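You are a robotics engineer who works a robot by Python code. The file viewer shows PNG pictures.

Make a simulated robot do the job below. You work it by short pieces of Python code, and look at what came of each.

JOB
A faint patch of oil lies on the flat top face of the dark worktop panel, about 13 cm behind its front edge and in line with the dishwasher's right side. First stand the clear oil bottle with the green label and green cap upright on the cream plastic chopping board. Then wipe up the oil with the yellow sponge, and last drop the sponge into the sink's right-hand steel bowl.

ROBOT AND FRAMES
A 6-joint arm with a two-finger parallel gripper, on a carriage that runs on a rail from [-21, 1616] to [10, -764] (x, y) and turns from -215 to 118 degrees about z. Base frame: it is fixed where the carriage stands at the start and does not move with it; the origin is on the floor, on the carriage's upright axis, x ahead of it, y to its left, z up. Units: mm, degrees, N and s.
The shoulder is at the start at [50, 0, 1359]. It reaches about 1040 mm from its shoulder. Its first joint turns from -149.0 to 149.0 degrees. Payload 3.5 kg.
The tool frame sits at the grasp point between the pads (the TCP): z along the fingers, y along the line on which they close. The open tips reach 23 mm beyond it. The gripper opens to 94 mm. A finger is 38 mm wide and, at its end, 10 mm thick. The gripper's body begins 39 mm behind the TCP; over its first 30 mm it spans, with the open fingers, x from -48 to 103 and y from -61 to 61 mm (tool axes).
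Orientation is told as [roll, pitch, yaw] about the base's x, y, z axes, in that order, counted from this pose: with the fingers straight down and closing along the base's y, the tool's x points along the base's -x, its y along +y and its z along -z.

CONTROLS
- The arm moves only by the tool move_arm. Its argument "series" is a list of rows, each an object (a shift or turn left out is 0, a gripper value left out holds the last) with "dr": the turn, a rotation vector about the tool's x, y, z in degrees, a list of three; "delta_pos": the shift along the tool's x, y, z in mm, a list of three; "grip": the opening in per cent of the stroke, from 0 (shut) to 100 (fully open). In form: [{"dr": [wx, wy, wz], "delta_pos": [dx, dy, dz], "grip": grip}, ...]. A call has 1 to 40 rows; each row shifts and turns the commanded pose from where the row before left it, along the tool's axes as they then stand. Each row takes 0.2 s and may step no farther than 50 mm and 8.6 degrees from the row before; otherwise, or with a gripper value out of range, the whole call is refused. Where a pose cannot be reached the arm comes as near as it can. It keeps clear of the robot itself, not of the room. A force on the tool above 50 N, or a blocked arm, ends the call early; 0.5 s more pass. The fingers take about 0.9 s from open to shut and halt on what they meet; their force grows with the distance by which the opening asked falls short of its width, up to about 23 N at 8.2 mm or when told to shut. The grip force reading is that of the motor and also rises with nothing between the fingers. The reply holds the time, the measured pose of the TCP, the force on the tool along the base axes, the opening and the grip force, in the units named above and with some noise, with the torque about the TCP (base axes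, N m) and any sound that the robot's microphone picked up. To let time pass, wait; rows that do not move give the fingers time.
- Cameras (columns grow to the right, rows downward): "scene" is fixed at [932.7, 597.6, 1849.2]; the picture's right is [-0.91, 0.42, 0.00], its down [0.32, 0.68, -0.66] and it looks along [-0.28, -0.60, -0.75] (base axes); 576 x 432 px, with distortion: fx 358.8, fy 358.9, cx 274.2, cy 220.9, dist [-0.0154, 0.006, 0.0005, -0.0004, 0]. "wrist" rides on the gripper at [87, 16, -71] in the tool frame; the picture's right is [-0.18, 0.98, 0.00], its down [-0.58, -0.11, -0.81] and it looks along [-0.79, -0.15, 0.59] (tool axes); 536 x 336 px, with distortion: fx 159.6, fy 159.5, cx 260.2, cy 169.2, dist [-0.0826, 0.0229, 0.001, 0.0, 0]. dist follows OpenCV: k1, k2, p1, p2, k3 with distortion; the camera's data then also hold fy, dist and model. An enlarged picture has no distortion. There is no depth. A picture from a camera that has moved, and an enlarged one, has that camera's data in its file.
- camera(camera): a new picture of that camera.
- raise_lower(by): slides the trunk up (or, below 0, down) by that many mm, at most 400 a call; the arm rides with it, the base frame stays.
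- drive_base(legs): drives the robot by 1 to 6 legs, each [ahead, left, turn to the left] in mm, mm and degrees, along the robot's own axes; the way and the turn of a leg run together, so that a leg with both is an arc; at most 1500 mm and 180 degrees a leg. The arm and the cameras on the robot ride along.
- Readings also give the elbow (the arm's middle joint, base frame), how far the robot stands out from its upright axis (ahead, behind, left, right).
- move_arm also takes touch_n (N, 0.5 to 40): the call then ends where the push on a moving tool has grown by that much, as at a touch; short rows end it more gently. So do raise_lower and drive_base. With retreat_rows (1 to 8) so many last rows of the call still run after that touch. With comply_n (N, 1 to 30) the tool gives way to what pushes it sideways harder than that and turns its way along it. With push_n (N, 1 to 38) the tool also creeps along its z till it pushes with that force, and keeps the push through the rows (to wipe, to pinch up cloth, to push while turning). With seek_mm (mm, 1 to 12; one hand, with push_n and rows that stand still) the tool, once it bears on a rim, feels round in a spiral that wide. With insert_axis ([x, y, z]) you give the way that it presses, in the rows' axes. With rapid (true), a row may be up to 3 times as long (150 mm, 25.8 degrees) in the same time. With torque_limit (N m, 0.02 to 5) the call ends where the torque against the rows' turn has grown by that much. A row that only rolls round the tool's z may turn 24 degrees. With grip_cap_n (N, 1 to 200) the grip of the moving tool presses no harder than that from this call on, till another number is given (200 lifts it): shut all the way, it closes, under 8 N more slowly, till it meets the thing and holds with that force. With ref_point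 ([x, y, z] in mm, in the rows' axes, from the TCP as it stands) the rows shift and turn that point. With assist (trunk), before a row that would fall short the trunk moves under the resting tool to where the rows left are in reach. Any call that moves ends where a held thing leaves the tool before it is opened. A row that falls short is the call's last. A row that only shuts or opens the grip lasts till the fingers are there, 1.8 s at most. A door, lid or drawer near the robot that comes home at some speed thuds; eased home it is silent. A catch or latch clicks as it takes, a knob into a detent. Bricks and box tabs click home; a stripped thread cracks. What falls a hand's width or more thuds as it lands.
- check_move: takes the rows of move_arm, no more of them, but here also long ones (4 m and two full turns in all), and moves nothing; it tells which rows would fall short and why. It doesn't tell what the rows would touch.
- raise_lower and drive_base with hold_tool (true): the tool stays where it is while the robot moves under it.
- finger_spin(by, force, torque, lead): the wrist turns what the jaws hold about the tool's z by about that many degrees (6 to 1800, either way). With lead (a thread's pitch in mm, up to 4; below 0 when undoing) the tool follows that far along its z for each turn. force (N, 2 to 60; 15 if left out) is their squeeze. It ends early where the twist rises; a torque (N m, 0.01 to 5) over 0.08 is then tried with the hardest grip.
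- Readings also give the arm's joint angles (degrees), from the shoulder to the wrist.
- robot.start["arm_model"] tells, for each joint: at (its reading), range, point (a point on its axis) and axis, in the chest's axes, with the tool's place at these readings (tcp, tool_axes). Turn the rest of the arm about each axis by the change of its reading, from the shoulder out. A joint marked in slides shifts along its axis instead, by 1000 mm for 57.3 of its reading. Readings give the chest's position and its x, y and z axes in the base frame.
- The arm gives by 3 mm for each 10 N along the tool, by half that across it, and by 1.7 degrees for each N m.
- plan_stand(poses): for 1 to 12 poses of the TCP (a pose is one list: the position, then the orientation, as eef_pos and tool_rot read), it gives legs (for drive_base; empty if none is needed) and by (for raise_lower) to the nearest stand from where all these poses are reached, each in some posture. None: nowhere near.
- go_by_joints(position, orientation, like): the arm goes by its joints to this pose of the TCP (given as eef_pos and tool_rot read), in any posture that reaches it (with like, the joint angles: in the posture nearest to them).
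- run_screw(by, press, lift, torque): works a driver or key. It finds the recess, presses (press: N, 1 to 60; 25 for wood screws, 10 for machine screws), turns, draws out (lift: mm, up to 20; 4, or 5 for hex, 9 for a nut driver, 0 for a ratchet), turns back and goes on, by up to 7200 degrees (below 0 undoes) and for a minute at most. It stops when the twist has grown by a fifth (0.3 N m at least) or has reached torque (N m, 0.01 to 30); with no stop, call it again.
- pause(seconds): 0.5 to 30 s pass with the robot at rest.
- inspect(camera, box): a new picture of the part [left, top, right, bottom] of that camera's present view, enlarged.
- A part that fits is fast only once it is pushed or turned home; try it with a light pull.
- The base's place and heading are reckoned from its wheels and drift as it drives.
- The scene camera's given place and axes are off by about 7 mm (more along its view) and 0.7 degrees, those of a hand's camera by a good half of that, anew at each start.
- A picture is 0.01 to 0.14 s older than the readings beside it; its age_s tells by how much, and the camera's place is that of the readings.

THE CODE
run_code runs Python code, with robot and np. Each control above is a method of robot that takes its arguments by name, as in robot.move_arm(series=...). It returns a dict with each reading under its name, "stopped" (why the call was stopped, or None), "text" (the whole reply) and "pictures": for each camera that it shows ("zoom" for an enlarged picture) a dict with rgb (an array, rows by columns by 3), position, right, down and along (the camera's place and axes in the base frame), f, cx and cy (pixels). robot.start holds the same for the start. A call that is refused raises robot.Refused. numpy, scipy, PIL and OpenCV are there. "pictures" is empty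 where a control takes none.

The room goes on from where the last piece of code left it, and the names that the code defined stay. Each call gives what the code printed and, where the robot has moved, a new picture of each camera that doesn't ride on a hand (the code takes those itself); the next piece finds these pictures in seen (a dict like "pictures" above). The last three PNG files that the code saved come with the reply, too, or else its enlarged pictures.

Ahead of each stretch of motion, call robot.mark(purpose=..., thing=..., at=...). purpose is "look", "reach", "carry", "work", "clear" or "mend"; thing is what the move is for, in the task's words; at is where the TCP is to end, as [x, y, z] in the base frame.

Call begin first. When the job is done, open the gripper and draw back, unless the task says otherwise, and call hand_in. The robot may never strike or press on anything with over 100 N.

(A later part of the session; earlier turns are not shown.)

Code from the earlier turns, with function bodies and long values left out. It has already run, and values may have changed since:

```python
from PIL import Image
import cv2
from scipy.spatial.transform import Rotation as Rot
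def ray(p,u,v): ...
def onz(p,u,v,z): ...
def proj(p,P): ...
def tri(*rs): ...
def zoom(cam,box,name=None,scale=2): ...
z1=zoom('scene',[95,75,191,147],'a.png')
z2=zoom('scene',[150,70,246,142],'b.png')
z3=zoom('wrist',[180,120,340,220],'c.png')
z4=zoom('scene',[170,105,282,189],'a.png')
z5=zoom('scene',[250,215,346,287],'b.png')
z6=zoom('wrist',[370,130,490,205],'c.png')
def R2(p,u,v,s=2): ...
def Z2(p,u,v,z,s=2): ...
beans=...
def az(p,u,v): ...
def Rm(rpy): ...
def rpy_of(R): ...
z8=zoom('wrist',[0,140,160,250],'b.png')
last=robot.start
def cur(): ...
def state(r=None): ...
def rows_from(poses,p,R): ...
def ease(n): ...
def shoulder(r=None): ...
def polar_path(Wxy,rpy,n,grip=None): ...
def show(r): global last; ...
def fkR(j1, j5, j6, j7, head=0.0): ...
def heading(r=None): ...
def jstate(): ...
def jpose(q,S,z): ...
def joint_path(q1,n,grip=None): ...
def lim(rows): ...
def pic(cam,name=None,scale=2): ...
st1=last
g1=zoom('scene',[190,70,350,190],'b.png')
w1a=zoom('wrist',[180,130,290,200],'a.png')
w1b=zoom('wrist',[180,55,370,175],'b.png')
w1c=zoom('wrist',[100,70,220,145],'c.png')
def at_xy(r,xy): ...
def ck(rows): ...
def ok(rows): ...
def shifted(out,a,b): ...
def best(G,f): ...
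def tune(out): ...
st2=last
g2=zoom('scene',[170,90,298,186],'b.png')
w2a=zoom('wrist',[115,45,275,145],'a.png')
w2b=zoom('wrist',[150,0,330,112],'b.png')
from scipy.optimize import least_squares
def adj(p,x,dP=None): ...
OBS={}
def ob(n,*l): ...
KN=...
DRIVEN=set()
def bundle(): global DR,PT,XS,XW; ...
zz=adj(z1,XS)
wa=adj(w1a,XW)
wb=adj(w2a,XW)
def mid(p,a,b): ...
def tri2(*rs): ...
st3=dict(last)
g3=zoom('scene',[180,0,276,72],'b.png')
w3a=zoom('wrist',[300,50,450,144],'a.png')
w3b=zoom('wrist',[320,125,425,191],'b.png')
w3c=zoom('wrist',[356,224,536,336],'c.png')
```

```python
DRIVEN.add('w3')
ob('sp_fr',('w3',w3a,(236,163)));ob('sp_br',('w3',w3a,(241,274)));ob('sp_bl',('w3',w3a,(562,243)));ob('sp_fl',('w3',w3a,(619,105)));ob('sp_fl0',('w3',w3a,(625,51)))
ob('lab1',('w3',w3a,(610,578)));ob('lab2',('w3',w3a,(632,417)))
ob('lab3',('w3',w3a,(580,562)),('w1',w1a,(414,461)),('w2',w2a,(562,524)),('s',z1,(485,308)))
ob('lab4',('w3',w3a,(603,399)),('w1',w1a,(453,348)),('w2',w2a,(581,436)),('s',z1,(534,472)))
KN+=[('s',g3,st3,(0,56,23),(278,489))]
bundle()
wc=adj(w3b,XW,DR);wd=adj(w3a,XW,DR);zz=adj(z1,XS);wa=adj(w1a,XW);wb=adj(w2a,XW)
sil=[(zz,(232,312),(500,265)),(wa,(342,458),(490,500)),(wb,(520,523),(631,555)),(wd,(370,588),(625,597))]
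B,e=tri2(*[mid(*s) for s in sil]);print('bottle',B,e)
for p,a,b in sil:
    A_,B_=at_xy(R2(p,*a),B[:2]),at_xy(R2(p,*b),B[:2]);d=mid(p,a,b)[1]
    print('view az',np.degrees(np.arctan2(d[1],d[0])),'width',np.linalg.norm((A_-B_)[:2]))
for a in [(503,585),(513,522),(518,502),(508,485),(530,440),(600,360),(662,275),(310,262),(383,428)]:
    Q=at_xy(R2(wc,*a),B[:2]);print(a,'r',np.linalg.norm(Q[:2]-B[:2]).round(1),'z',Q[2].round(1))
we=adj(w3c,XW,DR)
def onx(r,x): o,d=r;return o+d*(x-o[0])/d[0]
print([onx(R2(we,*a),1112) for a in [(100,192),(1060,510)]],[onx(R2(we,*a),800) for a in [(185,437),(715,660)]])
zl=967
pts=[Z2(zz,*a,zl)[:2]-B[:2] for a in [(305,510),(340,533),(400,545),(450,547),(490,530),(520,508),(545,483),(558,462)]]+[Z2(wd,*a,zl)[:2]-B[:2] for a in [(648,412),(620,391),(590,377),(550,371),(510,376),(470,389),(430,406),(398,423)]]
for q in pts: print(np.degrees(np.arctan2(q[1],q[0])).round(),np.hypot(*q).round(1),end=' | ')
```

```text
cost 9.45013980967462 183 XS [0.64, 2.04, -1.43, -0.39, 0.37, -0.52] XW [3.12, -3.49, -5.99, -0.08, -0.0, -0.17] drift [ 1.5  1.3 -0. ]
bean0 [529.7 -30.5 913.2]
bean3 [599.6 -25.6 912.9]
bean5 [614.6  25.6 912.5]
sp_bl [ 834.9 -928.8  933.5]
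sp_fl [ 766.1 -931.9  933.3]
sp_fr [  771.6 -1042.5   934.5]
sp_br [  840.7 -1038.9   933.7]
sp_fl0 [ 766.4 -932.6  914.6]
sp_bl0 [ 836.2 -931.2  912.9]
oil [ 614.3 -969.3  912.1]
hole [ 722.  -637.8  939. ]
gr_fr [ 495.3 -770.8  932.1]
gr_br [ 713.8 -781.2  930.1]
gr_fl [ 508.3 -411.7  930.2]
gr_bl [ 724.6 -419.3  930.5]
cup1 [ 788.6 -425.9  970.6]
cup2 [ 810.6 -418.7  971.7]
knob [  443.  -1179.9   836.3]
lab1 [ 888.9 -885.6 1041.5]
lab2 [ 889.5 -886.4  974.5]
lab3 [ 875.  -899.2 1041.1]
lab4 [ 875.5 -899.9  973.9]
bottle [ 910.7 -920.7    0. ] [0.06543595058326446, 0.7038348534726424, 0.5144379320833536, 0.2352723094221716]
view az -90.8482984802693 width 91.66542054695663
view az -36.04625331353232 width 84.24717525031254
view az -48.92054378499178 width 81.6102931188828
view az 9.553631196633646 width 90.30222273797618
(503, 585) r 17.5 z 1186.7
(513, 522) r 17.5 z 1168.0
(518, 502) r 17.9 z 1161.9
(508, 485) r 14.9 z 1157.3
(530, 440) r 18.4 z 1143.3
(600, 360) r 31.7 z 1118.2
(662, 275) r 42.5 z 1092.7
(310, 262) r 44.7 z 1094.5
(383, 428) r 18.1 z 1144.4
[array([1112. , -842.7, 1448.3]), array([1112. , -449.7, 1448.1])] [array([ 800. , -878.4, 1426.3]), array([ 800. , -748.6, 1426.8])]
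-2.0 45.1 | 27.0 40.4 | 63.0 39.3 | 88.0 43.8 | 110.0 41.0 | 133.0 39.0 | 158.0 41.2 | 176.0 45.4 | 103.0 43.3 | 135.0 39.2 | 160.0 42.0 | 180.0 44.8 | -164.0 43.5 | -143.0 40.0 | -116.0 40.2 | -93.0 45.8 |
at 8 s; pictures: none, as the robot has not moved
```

```python
def like(q): s=(q[1]-400)/2/17.453;return [float(v) for v in (q[0],0,s,s,q[2],q[3],q[4])]
def goq(q):
    S=shoulder();P,Q=jpose(q,S,S[2])
    return robot.go_by_joints(position=[float(v) for v in P],orientation=[float(v) for v in rpy_of(Q)],like=like(q))
def polar(xy):
    d=np.array(xy[:2])-shoulder()[:2];return -np.degrees(np.arctan2(d[1],d[0])),np.hypot(*d)
a,rr=polar(B-DR);q=[a,rr-140.9-85,0,-35,0]
P,Q=jpose(q,shoulder(),shoulder()[2]);print(q,P)
robot.mark(purpose='reach',thing='clear oil bottle',at=P.tolist())
show(goq(q))
W4=pic('wrist','a.png');st4=dict(last);st4['driven']=True
w4a=zoom('wrist',[170,30,350,142],'b.png')
```

```text
[np.float64(14.564897178346211), np.float64(652.872767844372), 0, -35, 0] [ 827.  -900.6 1260.7]
{'stopped': None, 'clock': 9.7, 'eef_pos': [826.7, -901.4, 1261.0], 'tool_rot': [-0.1, -54.8, -14.8], 'wrist_force': [-0.2, -0.1, 0.5], 'wrist_torque': [0.02, -0.02, 0.02], 'opening': 93.7, 'grasp_force': 0.0, 'joint angles': [14.5, 0.0, 7.3, 7.3, -0.5, -35.2, 0.5], 'chest position': [8.2, -698.9, 1360.8]}
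at 10 s; pictures: scene, a.png, b.png
```

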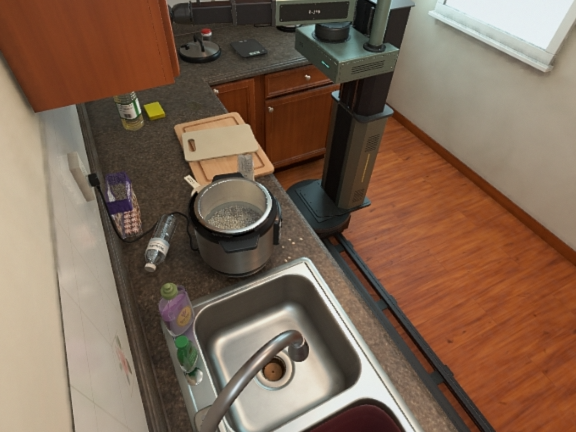

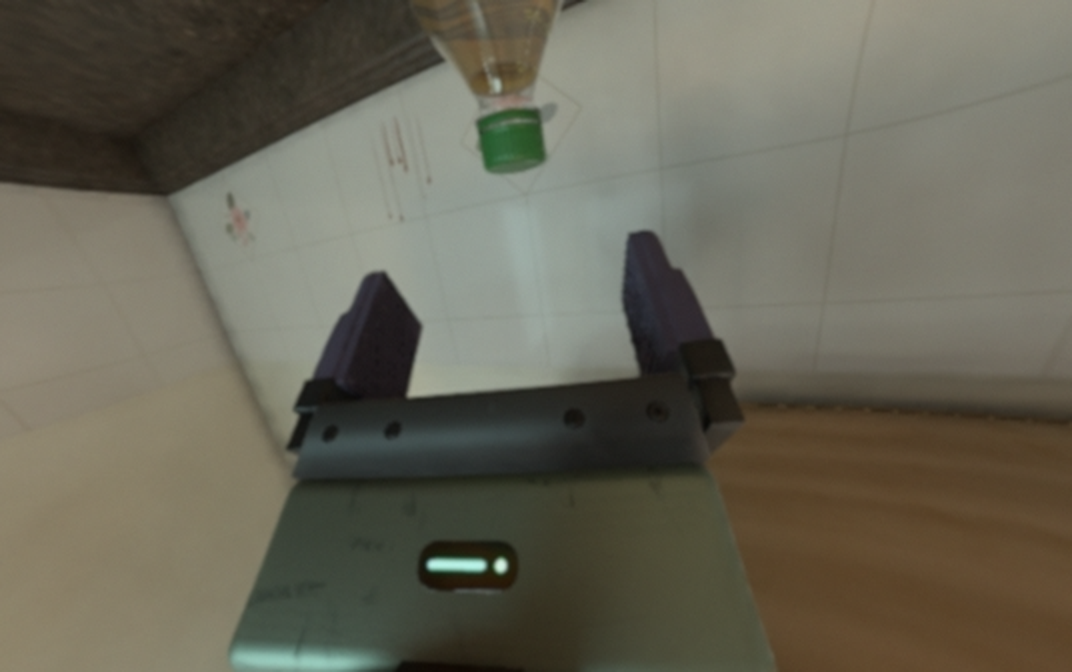

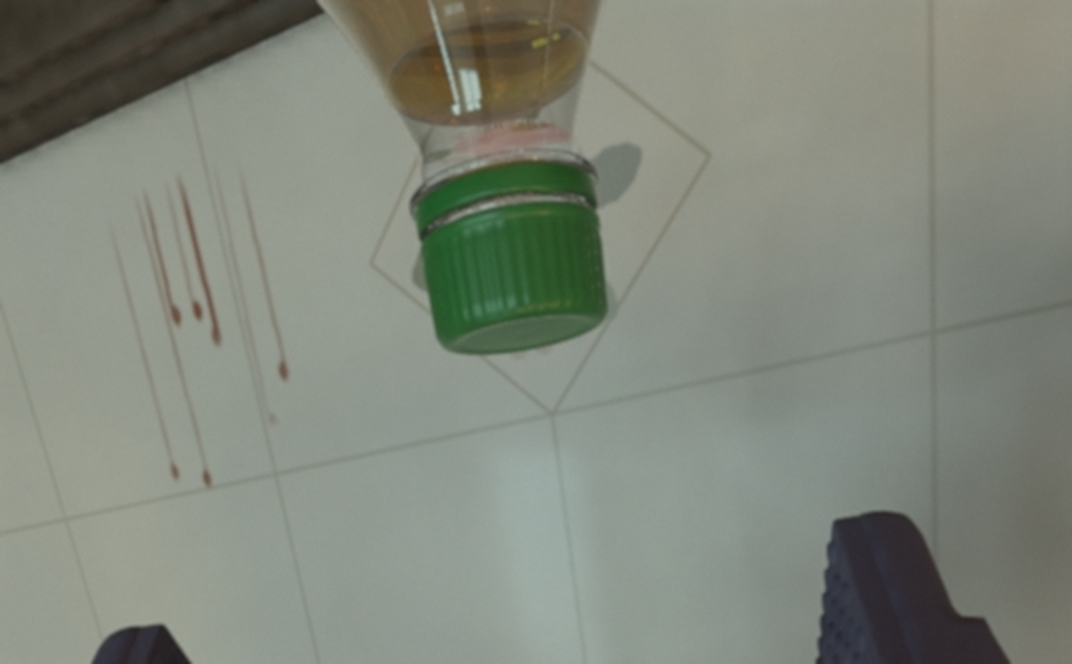

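```python
Bo=(B-DR)[:2]
for x in (XW,np.zeros(6)):
    wf=adj(w4a,x)
    print([at_xy(R2(wf,*a),Bo) for a in [(525,332),(504,188),(436,335),(607,303)]])
top=at_xy(R2(adj(w4a,XW),525,332),Bo)
assert abs(top[2]-1187)<6
zg=(top[2]+1187)/2-10
robot.mark(purpose='reach',thing='clear oil bottle',at=[827,-901,float(zg)])
show(robot.raise_lower(by=float(zg-last['eef_pos'][2])))
W5=pic('wrist','a.png');st5=dict(last);st5['driven']=True
w5a=zoom('wrist',[170,100,350,212],'b.png')
```

```text
[array([ 909.7, -920.7, 1189.3]), array([ 909.6, -921. , 1164. ]), array([ 902.1, -937. , 1187.5]), array([ 914.1, -904.1, 1187. ])]
[array([ 908.5, -924. , 1194.6]), array([ 908.4, -924.3, 1169.8]), array([ 900.8, -939.9, 1192.8]), array([ 913.1, -907.9, 1192.3])]
{'stopped': None, 'clock': 11.2, 'eef_pos': [827.5, -901.9, 1178.9], 'tool_rot': [-0.1, -55.0, -14.7], 'wrist_force': [0.7, 0.7, 0.0], 'wrist_torque': [-0.03, 0.01, 0.02], 'opening': 93.7, 'grasp_force': 0.1, 'joint angles': [14.6, 0.0, 7.2, 7.2, -0.3, -35.0, 0.3], 'chest position': [7.6, -700.3, 1276.8]}
at 11 s; pictures: scene, a.png, b.png
```

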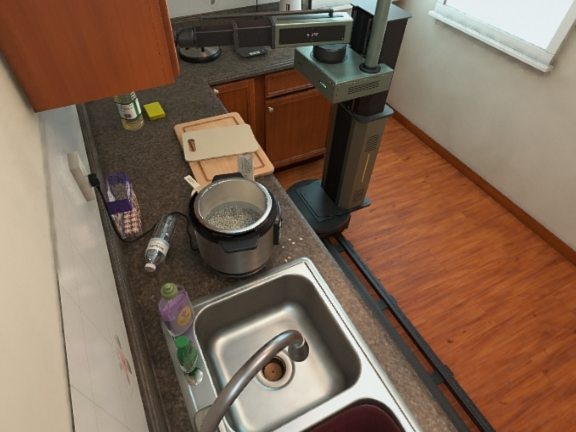

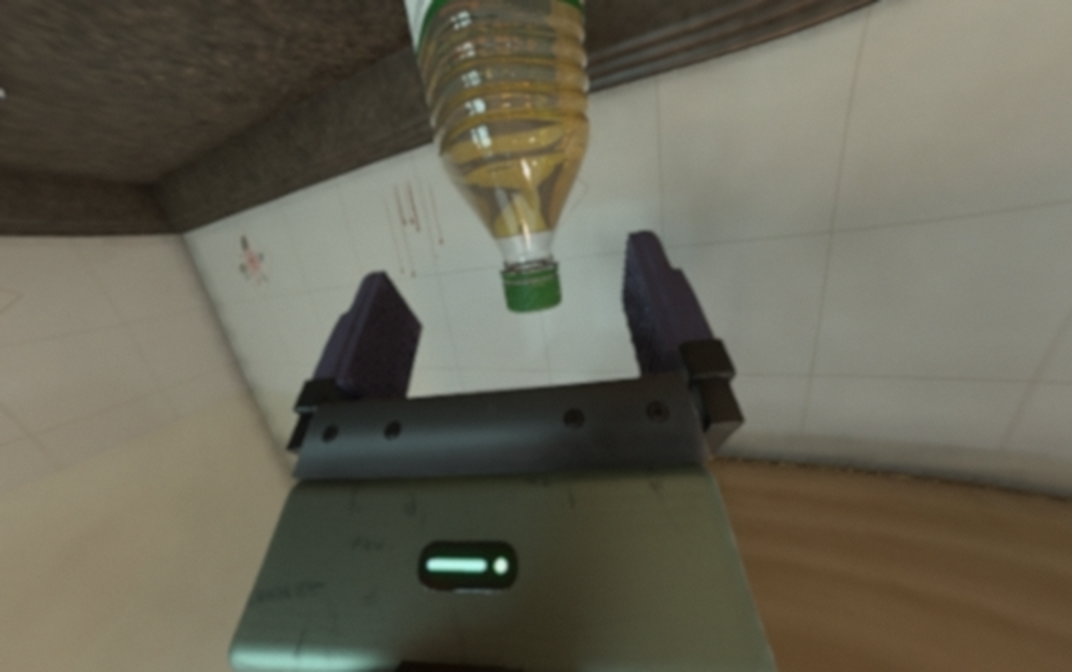

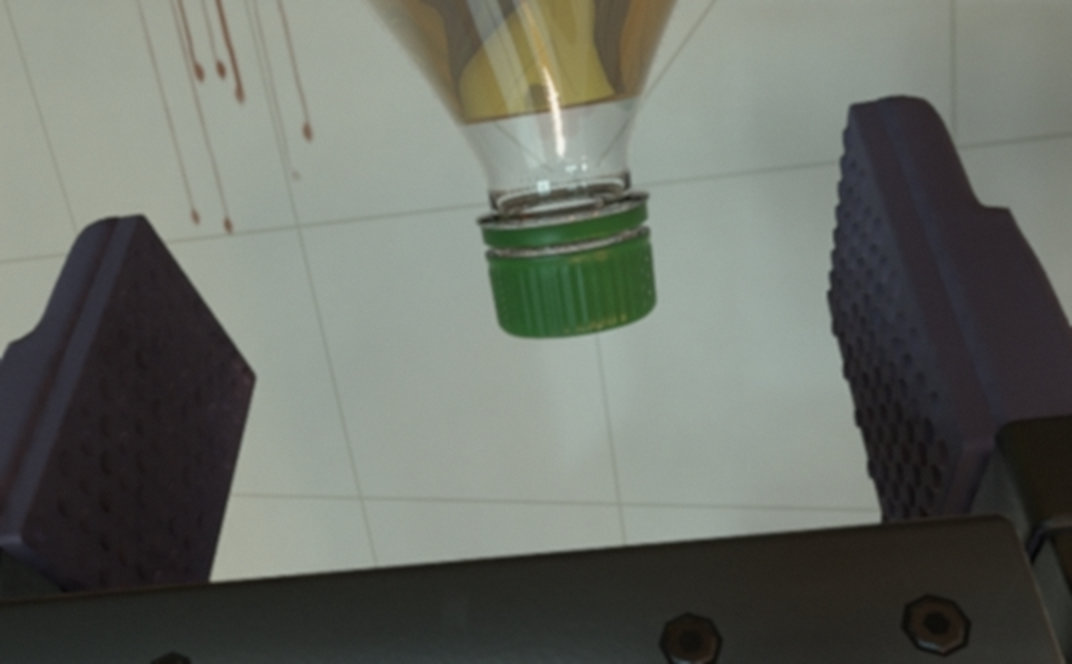

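```python
f4=adj(w4a,XW);f5=adj(w5a,XW)
ring,e=tri(mid(f4,(410,206),(598,172)),mid(f5,(476,221),(649,194)));print('ring',ring,e)
print(at_xy(mid(f5,(476,221),(649,194)),Bo),at_xy(mid(f5,(498,324),(657,299)),Bo))
tgt=(ring[:2]+Bo)/2;assert np.linalg.norm(ring[:2]-Bo)<8
def line_path(xy,n,g0=None,g1=None):
    p,R=state();t=np.r_[xy[:2],p[2]]
    return [(p+(t-p)*s,R,None if g0 is None else g0+(g1-g0)*s) for s in ease(n)]
rows=tune(line_path(tgt,5,85,62))
robot.mark(purpose='reach',thing='clear oil bottle',at=[float(tgt[0]),float(tgt[1]),1178])
show(robot.move_arm(series=rows));print([l for l in last['text'].split('\n') if 'reach' in l])
W6=pic('wrist','a.png');st6=dict(last)
p,R=state();print('tcp px',proj(adj(W6,XW),p)*2,proj(W6,p)*2)
```

```text
ring [ 910.4 -921.  1163.9] [0.4190389925377225, 0.4190389925377934]
[ 909.9 -920.3 1163.8] [ 909.9 -920.2 1186.7]
tuned (np.float64(0.0), np.float64(6.5)) (np.float64(-1.0625), np.float64(5.625)) (np.float64(23.0), np.float64(0.0)) True
{'stopped': None, 'clock': 12.8, 'eef_pos': [910.7, -921.5, 1177.7], 'tool_rot': [-0.2, -54.5, -14.8], 'wrist_force': [0.6, 0.3, 0.5], 'wrist_torque': [0.03, 0.01, 0.01], 'opening': 58.2, 'grasp_force': 0.0, 'joint angles': [14.4, 0.0, 9.7, 9.7, -0.5, -35.4, 0.5], 'chest position': [7.6, -700.3, 1276.9]}
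[]
tcp px [507.6 336.4] [515.6 327. ]
at 13 s; pictures: scene, a.png
```

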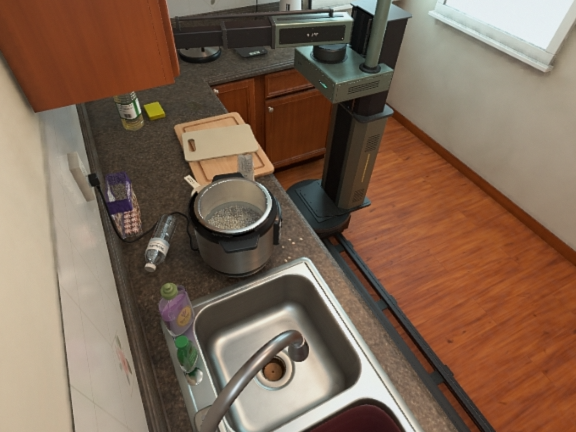

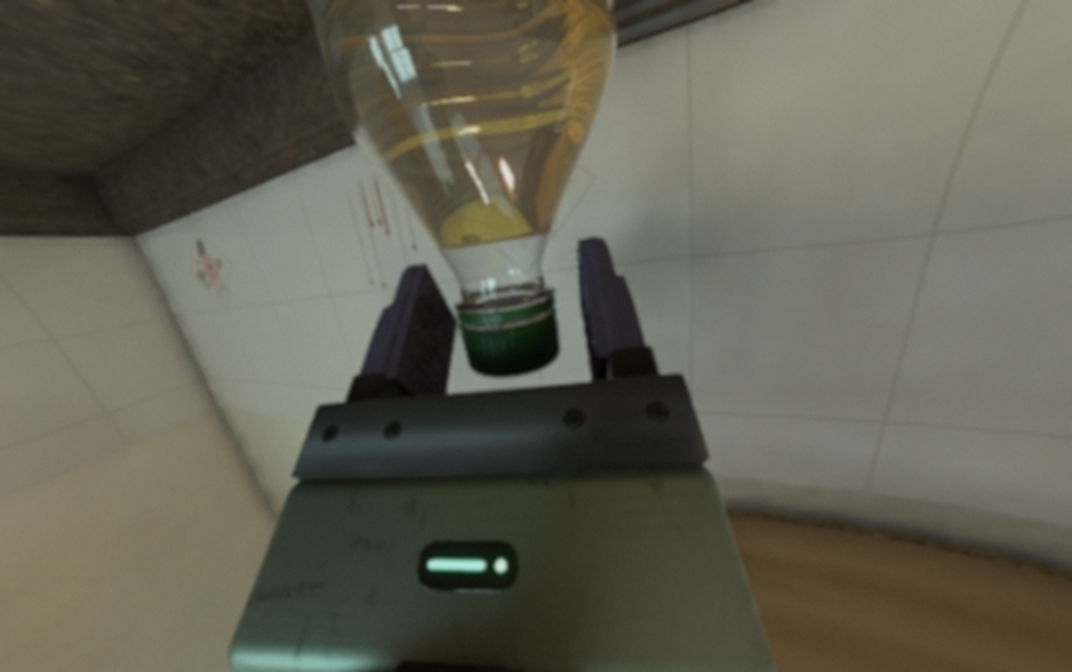

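```python
show(robot.move_arm(series=[{'grip':0}]))
if 28<last['opening']<40:
    robot.mark(purpose='carry',thing='clear oil bottle',at=[910,-921,1238])
    show(robot.raise_lower(by=60))
W7=pic('wrist','a.png');zb=zoom('scene',[95,75,191,147],'b.png')
```

```text
{'stopped': None, 'clock': 14.2, 'eef_pos': [910.7, -919.7, 1176.7], 'tool_rot': [-0.2, -54.8, -14.6], 'wrist_force': [0.0, 1.6, 0.2], 'wrist_torque': [0.0, -0.02, -0.05], 'opening': 35.6, 'grasp_force': 22.7, 'joint angles': [14.4, 0.0, 9.7, 9.7, -0.7, -35.3, 0.7], 'chest position': [7.7, -700.2, 1276.8]}
{'stopped': None, 'clock': 15.4, 'eef_pos': [913.0, -919.5, 1238.1], 'tool_rot': [-0.2, -54.8, -14.5], 'wrist_force': [-0.8, -0.1, -10.0], 'wrist_torque': [-0.04, -0.03, -0.01], 'opening': 35.6, 'grasp_force': 22.7, 'joint angles': [14.4, 0.0, 9.7, 9.7, -0.5, -35.3, 0.6], 'chest position': [10.2, -700.8, 1337.8]}
at 15 s; pictures: scene, a.png, b.png
```

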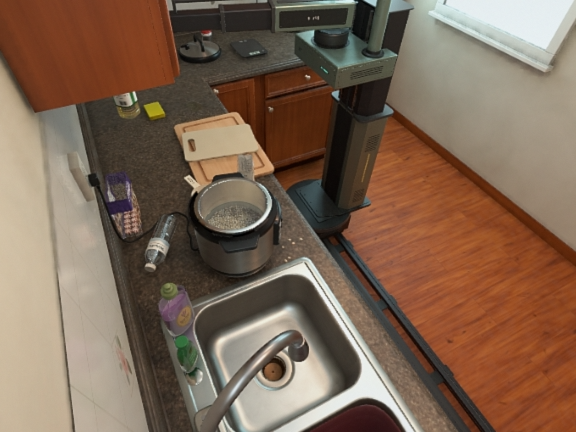

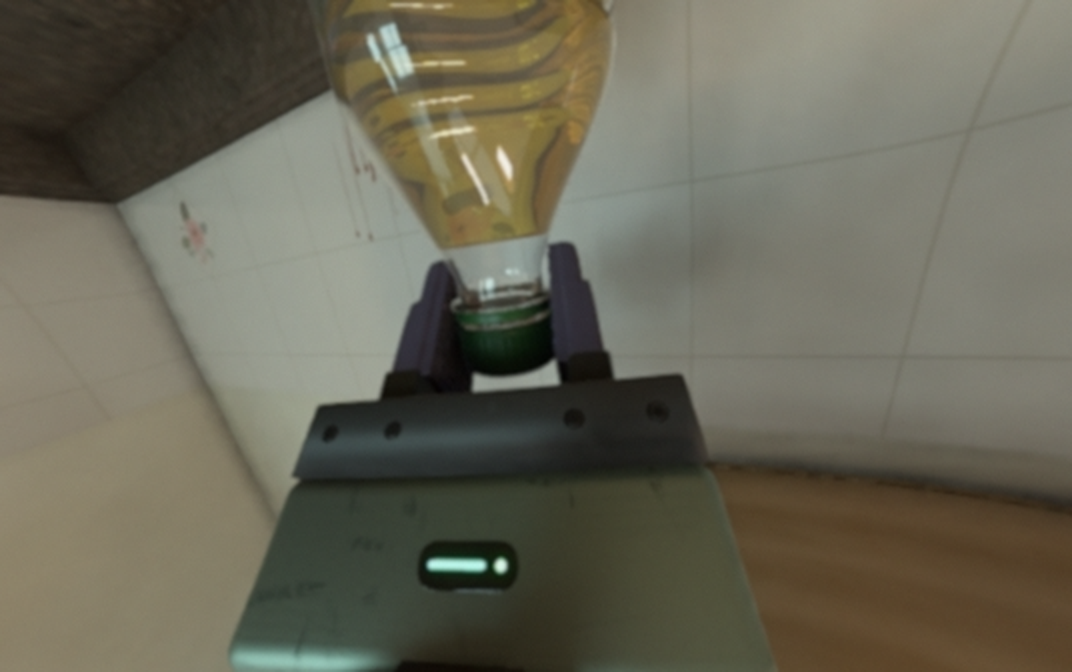

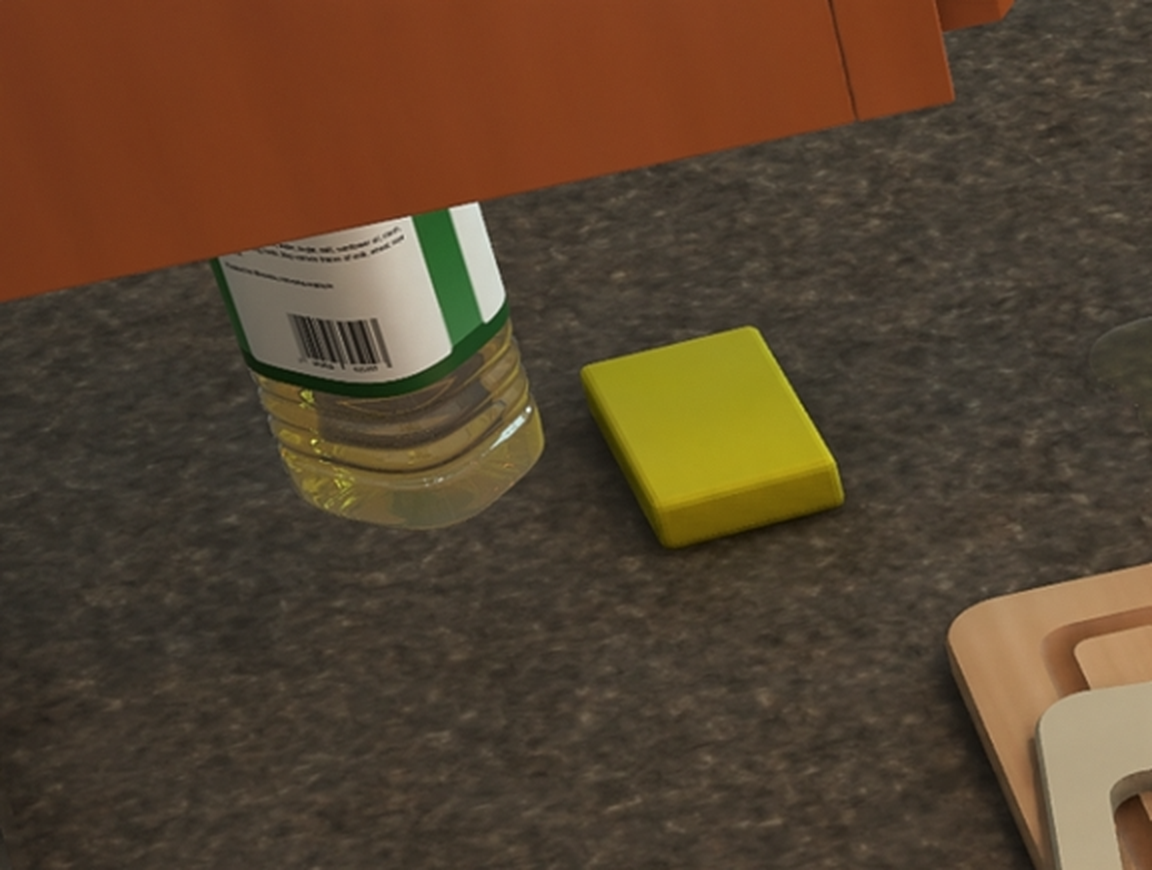

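```python
s4=adj(z4,XS)
cc=np.array([Z2(s4,*a,939) for a in [(115,290),(812,195),(915,472),(162,582)]])-DR;print(cc,cc.mean(0))
u=(cc[0]+cc[3]-cc[1]-cc[2]);u/=np.linalg.norm(u)
place=(cc.mean(0)+10*u)[:2];print(place,polar(place))
def short(): return [l for l in last['text'].split('\n') if 'out of reach' in l]
def carry_path(xy,step):
    p,R=state();t=np.r_[xy[:2],p[2]];n=max(3,int(np.ceil(np.linalg.norm(t-p)*1.375/step)));a0=polar(p)[0];out=[]
    for s in ease(n):
        P=p+(t-p)*s;out.append((P,Rot.from_euler('z',a0-polar(P)[0],degrees=True).as_matrix()@R,None))
    return out
robot.mark(purpose='carry',thing='clear oil bottle',at=[float(place[0]),float(place[1]),1238])
for k in range(4):
    out=carry_path(place,36);rows=tune(out)
    print(len(rows),ck(shifted(out,2.2,2.2))[:60],ck(shifted(out,-2.2,-2.2))[:60])
    show(robot.move_arm(series=rows));print(short())
    if last['stopped'] or np.linalg.norm(np.array(last['eef_pos'][:2])-place)<12 or last['wrist_force'][2]>-7: break
W8=pic('wrist','a.png');zb=zoom('scene',[140,40,300,160],'b.png')
```

```text
[[ 737.3 -742.5  939. ]
 [ 445.5 -688.4  939. ]
 [ 481.2 -493.8  939. ]
 [ 771.5 -549.5  939. ]] [ 608.9 -618.5  939. ]
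[ 618.7 -620.4] (np.float64(-8.194895356314918), np.float64(564.2771347789112))
tuned (np.float64(0.25), np.float64(4.5)) (np.float64(-1.125), np.float64(3.75)) (np.float64(33.9), np.float64(2.0)) True
17 would fall short: row 14 (row 14: the arm can't take that po would fall short: row 5, 14 (row 5: the arm can't take that 
{'stopped': None, 'clock': 19.4, 'eef_pos': [616.2, -623.0, 1238.0], 'tool_rot': [-0.3, -54.9, 8.5], 'wrist_force': [-0.4, 0.4, -9.4], 'wrist_torque': [-0.01, -0.01, 0.0], 'opening': 35.6, 'grasp_force': 22.8, 'joint angles': [-8.1, 0.0, 0.6, 0.6, 0.0, -35.2, -0.3], 'chest position': [9.6, -700.6, 1337.7]}
[]
at 19 s; pictures: scene, a.png, b.png
```

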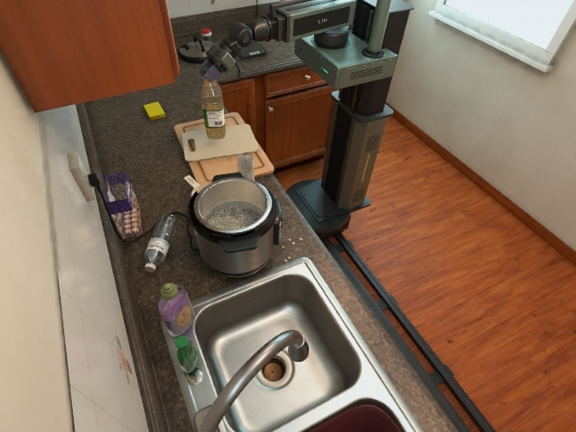

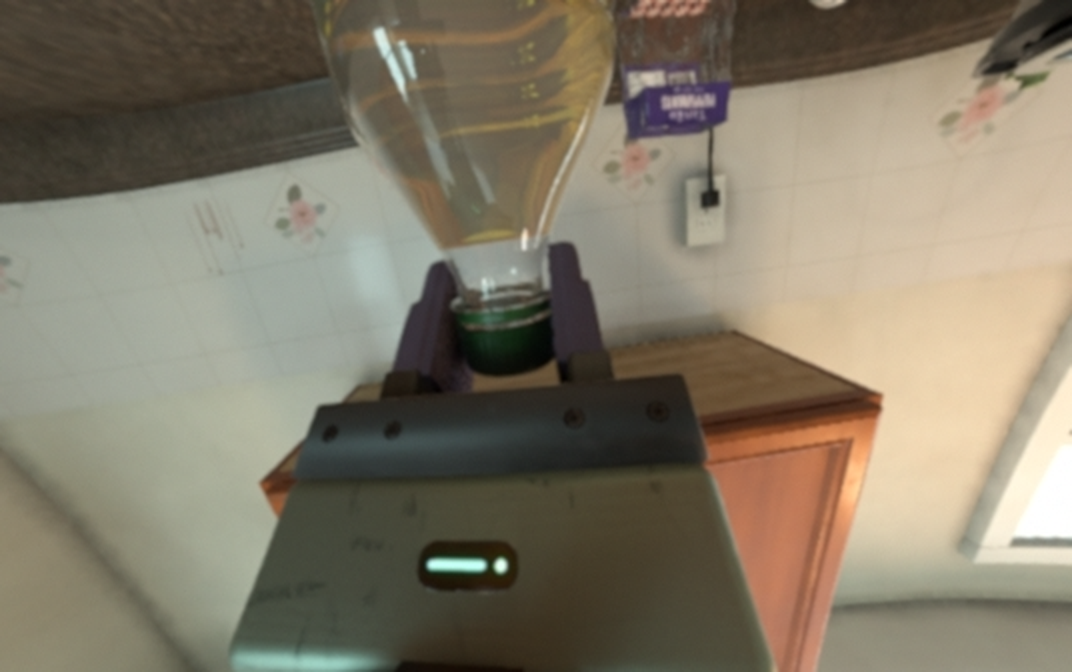

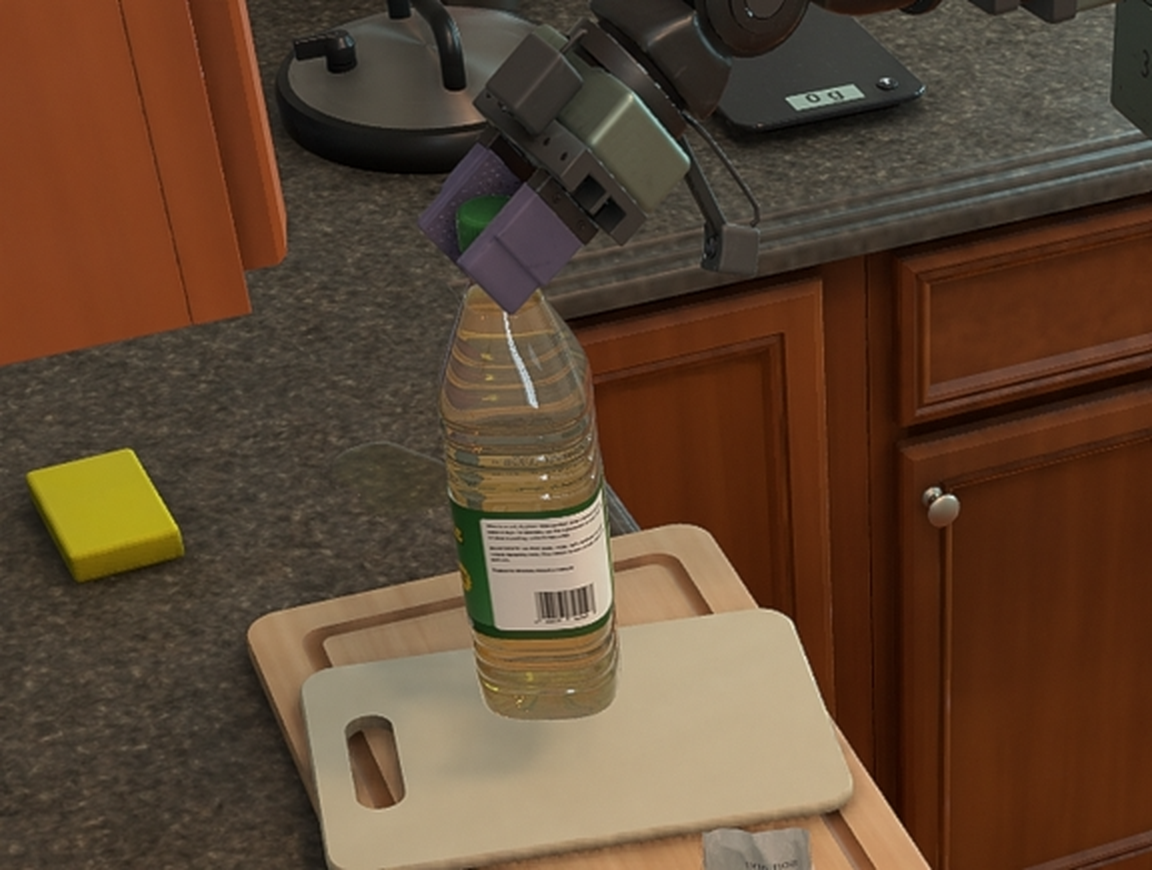

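```python
robot.mark(purpose='carry',thing='clear oil bottle',at=[617,-622,1204])
show(robot.raise_lower(by=-34.5,touch_n=7))
zb=zoom('scene',[140,50,300,170],'b.png')
```

```text
{'stopped': 'the force on the tool changed by as much as was asked; the commanded pose is now the measured one', 'clock': 22.5, 'eef_pos': [615.5, -622.1, 1206.3], 'tool_rot': [-0.3, -54.9, 8.5], 'wrist_force': [0.4, 0.2, -9.0], 'wrist_torque': [-0.04, -0.02, 0.01], 'opening': 35.6, 'grasp_force': 23.5, 'joint angles': [-8.1, 0.0, 0.6, 0.6, -0.1, -35.1, -0.2], 'chest position': [9.1, -701.0, 1306.5]}
at 22 s; pictures: scene, b.png
```

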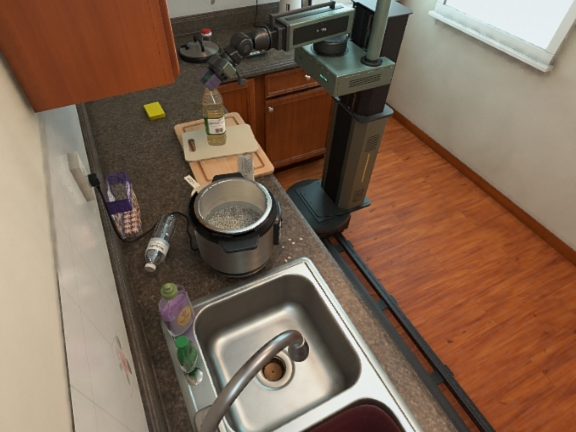

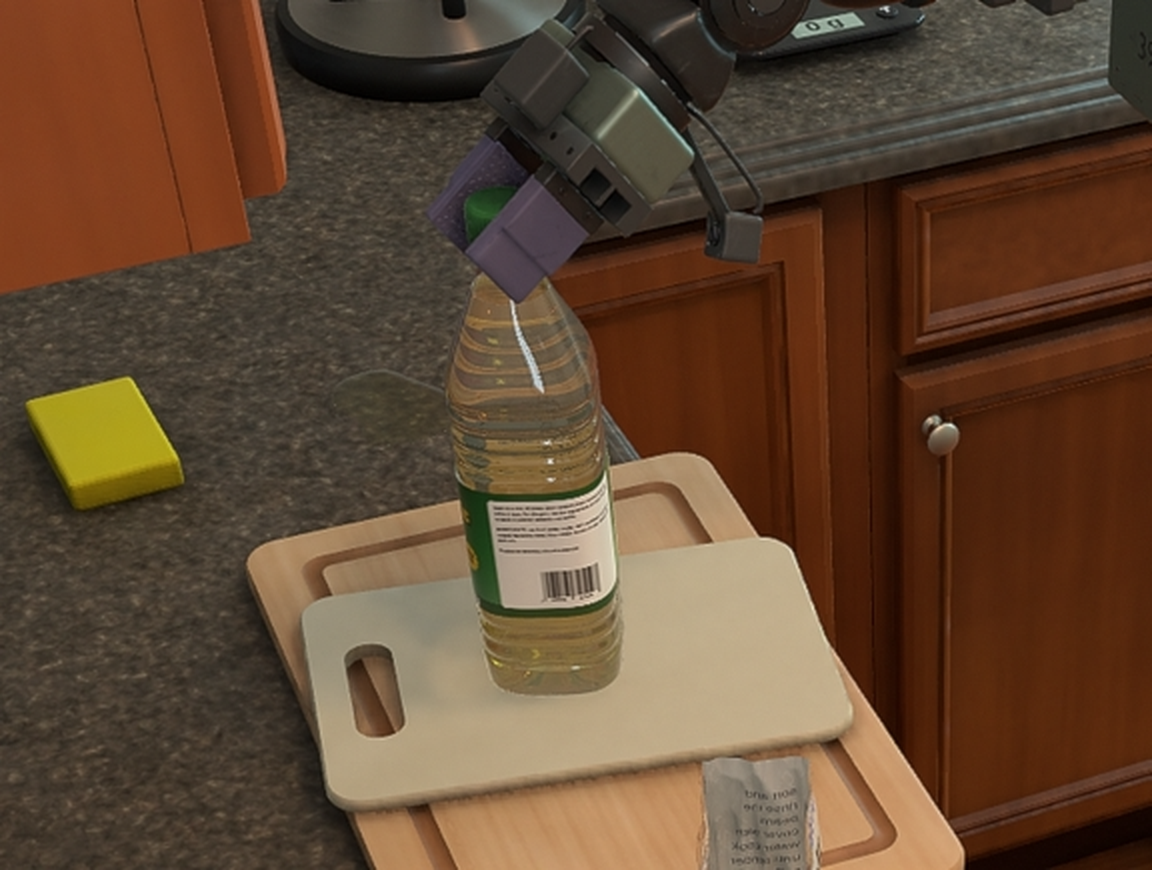

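```python
show(robot.raise_lower(by=-1.5))
robot.mark(purpose='clear',thing='clear oil bottle',at=[float(v) for v in last['eef_pos']])
show(robot.move_arm(series=[{'grip':100}]))
BP=np.array(last['eef_pos'][:2])
def box(x,y,z): return np.array([[a,b,c] for a in np.linspace(*x,5) for b in np.linspace(*y,5) for c in np.linspace(*z,5)])
HAND=np.vstack([box((-19,19),(47,62),(-39,23)),box((-19,19),(-62,-47),(-39,23)),box((-48,25),(-61,61),(-130,-39)),box((70,105),(0,34),(-90,-55))])
def clear_b(P,Q,pts=None):
    X=P+(HAND if pts is None else pts)@Q.T;r=np.hypot(*(X[:,:2]-BP).T);h=X[:,2]-939
    rb=np.interp(h,[0,182,207,232,277],[46,46,33,19,19]);return np.where(h>277,np.hypot(np.maximum(r-19,0),h-277),r-rb).min()
from math import comb
def bez_path(ctrl,n,grip=None):
    q0,S,z=jstate();C=np.array([q0]+ctrl,float);m=len(C)-1
    return [jpose(sum(comb(m,i)*s**i*(1-s)**(m-i)*C[i] for i in range(m+1)),S,z)+(grip,) for s in ease(n)]
q0=jstate()[0]
out=bez_path([[q0[0],408,0,-62,0],[q0[0],408,0,-80,0],[6,415,0,-86,8]],8)
print(lim(shifted(out,0,0)),[round(clear_b(*o[:2])) for o in out])
SP=np.mean([PT[k] for k in ('sp_bl','sp_fl','sp_fr','sp_br')],0)-DR
a,rr=polar(SP);qs=np.array([a,rr,0,-90,87-a]);qa=np.array([6,415,0,-86,8])
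print(SP,qs,[round(clear_b(*jpose(qa+(qs-qa)*s,shoulder(),shoulder()[2]))) for s in np.linspace(0,1,11)])
W9=pic('wrist','a.png')
```

```text
{'stopped': None, 'clock': 23.0, 'eef_pos': [615.8, -622.8, 1205.3], 'tool_rot': [-0.3, -54.9, 8.4], 'wrist_force': [-0.2, 0.1, -10.4], 'wrist_torque': [-0.01, -0.02, -0.02], 'opening': 35.6, 'grasp_force': 23.1, 'joint angles': [-8.0, 0.0, 0.6, 0.6, 0.0, -35.1, -0.2], 'chest position': [10.8, -700.8, 1304.3]}
{'stopped': None, 'clock': 24.2, 'eef_pos': [617.0, -623.0, 1204.3], 'tool_rot': [-0.6, -54.9, 8.6], 'wrist_force': [0.5, 0.4, -0.6], 'wrist_torque': [-0.02, 0.03, -0.02], 'opening': 93.7, 'grasp_force': 0.1, 'joint angles': [-8.1, 0.0, 0.6, 0.6, -0.2, -35.1, -0.1], 'chest position': [9.3, -701.1, 1301.8]}
(np.float64(33.2), np.float64(10.1)) [18, 19, 21, 27, 38, 49, 62, 73]
[ 801.8 -986.9  933.8] [ 21.  795.6   0.  -90.   66. ] [73, 58, 59, 69, 94, 99, 125, 164, 204, 248, 296]
at 24 s; pictures: scene, a.png
```

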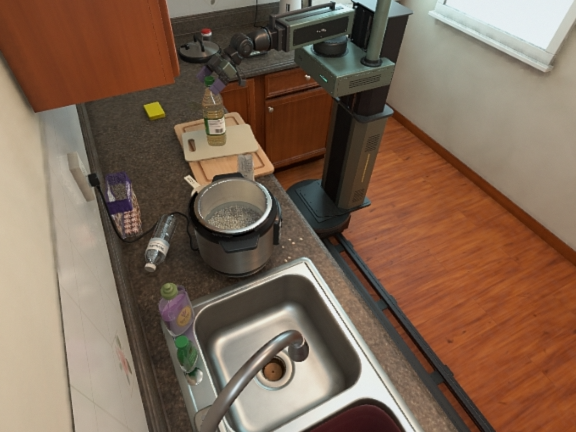

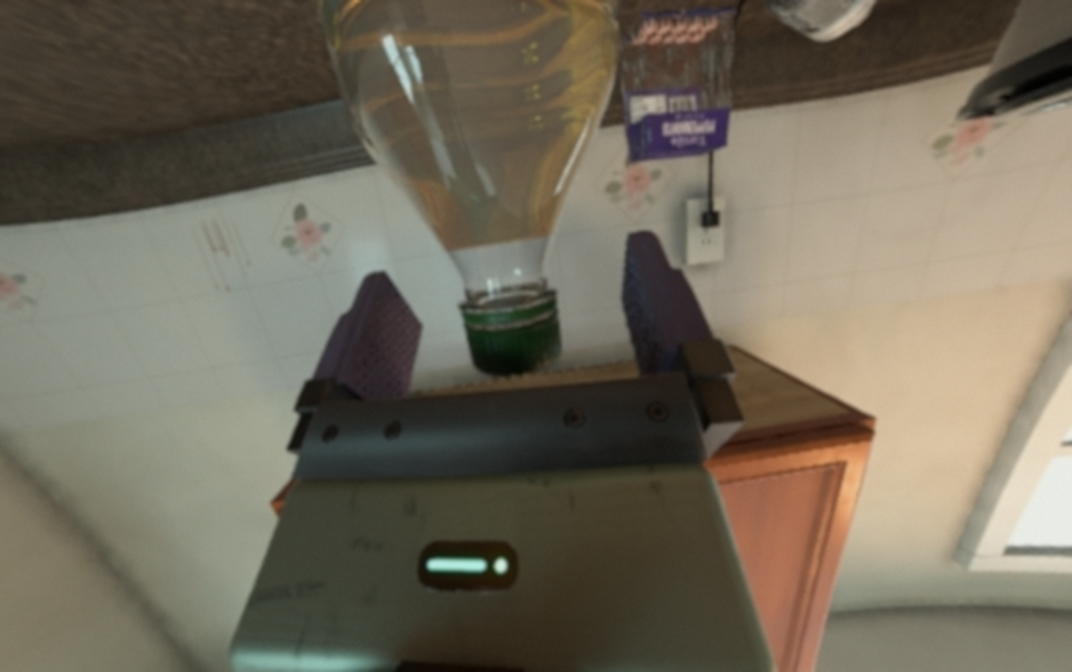

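```python
out=bez_path([[q0[0],408,0,-62,0],[q0[0],408,0,-80,0],[6,415,0,-86,8]],10)
rows=tune(out)
robot.mark(purpose='clear',thing='clear oil bottle',at=out[-1][0].tolist())
show(robot.move_arm(series=rows));print(short())
W10=pic('wrist','a.png')
qa=jstate()[0];a,rr=polar(SP);qs=np.array([a,rr,0,-90,87-a])
cl=[round(clear_b(*jpose(qa+(qs-qa)*s,shoulder(),shoulder()[2]))) for s in np.linspace(0,1,21)];print(cl)
def goq(q,z=None):
    S=shoulder();z=z or (S[2]+2*jstate()[2])/3;P,Q=jpose(q,S,z)
    return robot.go_by_joints(position=[float(v) for v in P],orientation=[float(v) for v in rpy_of(Q)],like=like(q))
if min(cl)>45 and not last['stopped']:
    robot.mark(purpose='reach',thing='yellow sponge',at=[float(SP[0]),float(SP[1]),1131])
    show(goq(qs,1303.5))
    W11=pic('wrist','b.png');st11=dict(last)
```

```text
tuned (np.float64(-0.5), np.float64(6.0)) (np.float64(0.8125), np.float64(4.375)) (np.float64(26.7), np.float64(8.1)) True
{'stopped': None, 'clock': 26.7, 'eef_pos': [479.6, -744.7, 1130.5], 'tool_rot': [0.7, -4.0, -14.2], 'wrist_force': [-0.2, -0.1, -0.3], 'wrist_torque': [-0.01, 0.01, -0.01], 'opening': 93.7, 'grasp_force': 0.0, 'joint angles': [5.8, 0.0, 0.3, 0.3, 0.1, -85.9, 8.2], 'chest position': [9.2, -701.1, 1301.8]}
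[]
[76, 65, 60, 60, 60, 61, 69, 81, 94, 93, 98, 109, 124, 142, 163, 183, 203, 225, 248, 271, 296]
{'stopped': None, 'clock': 28.4, 'eef_pos': [802.2, -988.1, 1130.8], 'tool_rot': [0.0, -0.1, -86.9], 'wrist_force': [0.4, 0.2, -0.7], 'wrist_torque': [0.01, -0.03, 0.03], 'opening': 93.7, 'grasp_force': 0.0, 'joint angles': [21.0, 0.0, 11.4, 11.4, -0.1, -90.0, 65.8], 'chest position': [9.3, -701.0, 1302.0]}
at 28 s; pictures: scene, a.png, b.png
```

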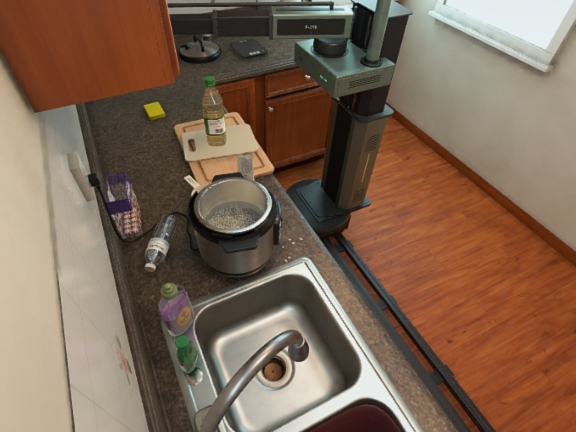

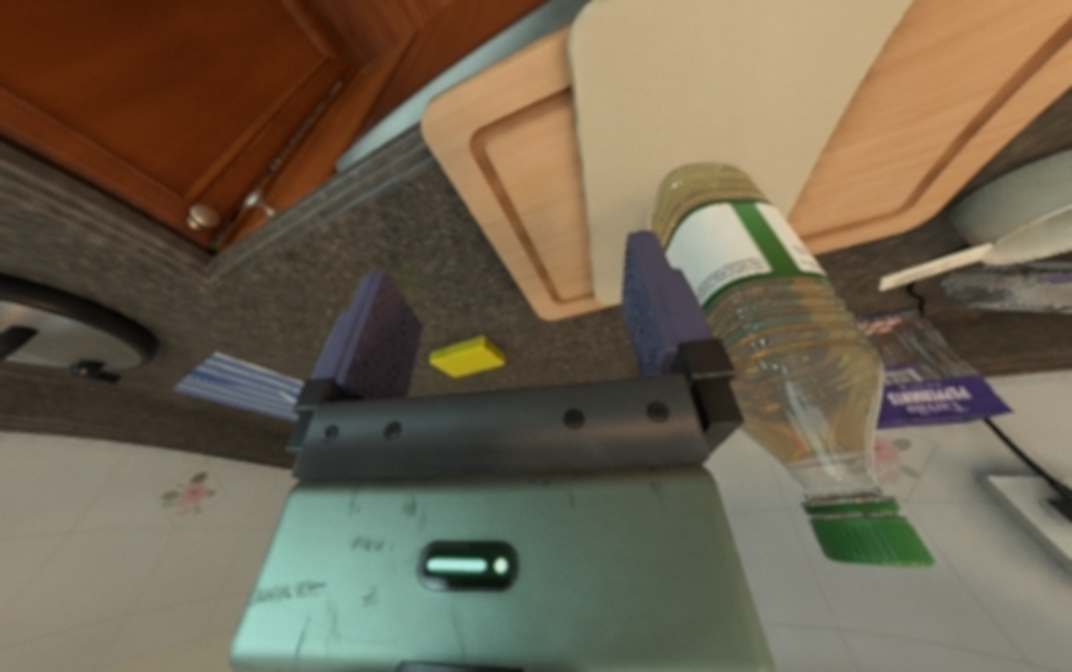

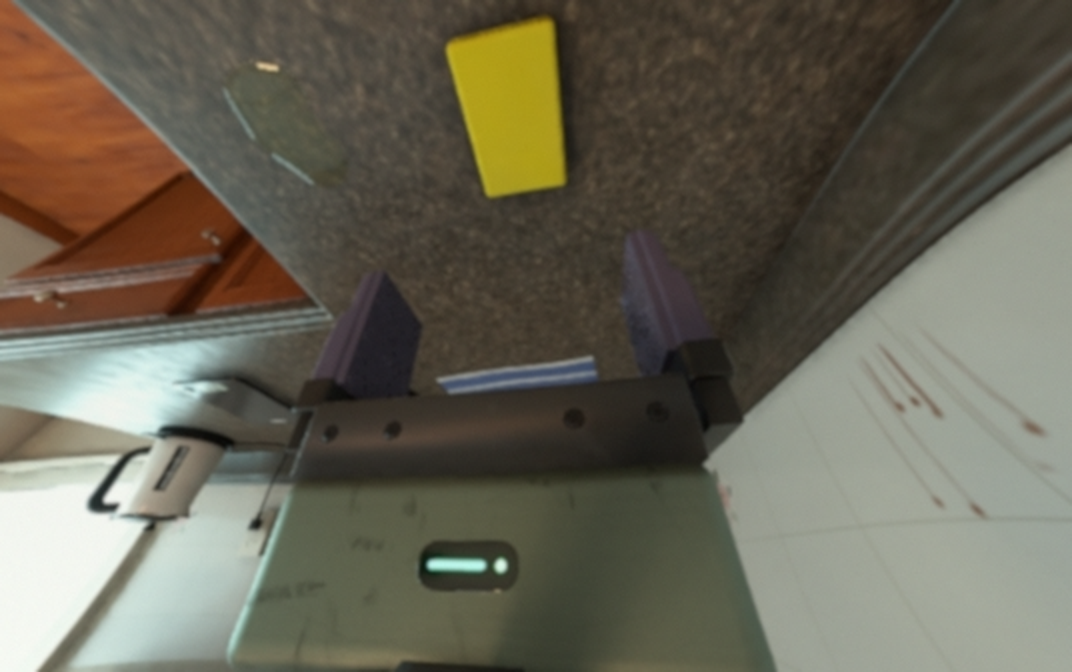

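```python
w11a=zoom('wrist',[170,0,340,106],'a.png')
w11b=zoom('wrist',[75,15,220,106],'b.png')
def ortho(p,x0,x1,y0,y1,z=911,s=3,name=None,grid=True):
    # picture: up = +x, left = +y
    ys=np.arange(y1,y0,-1/s);xs=np.arange(x1,x0,-1/s);Y,X=np.meshgrid(ys,xs)
    uv=proj(p,np.c_[X.ravel(),Y.ravel(),np.full(X.size,z)]).astype(np.float32)
    im=cv2.remap(p['rgb'],uv[0].reshape(X.shape),uv[1].reshape(X.shape),cv2.INTER_CUBIC)
    if grid:
        for x in range(int(np.ceil(x0/50))*50,x1,50):
            cv2.putText(im,str(x),(2,int((x1-x)*s)),0,.45,(255,255,255))
            for y in range(int(np.ceil(y0/50))*50,y1,50):
                cv2.circle(im,(int((y1-y)*s),int((x1-x)*s)),1,(255,255,255),-1);cv2.putText(im,str(y),(int((y1-y)*s)-20,12),0,.45,(255,255,255))
    if name: Image.fromarray(im).save(name)
    return im
_=ortho(adj(W11,XW),460,960,-1150,-820,s=2.2,name='c.png')
```

```text
at 28 s; pictures: a.png, b.png, c.png
```

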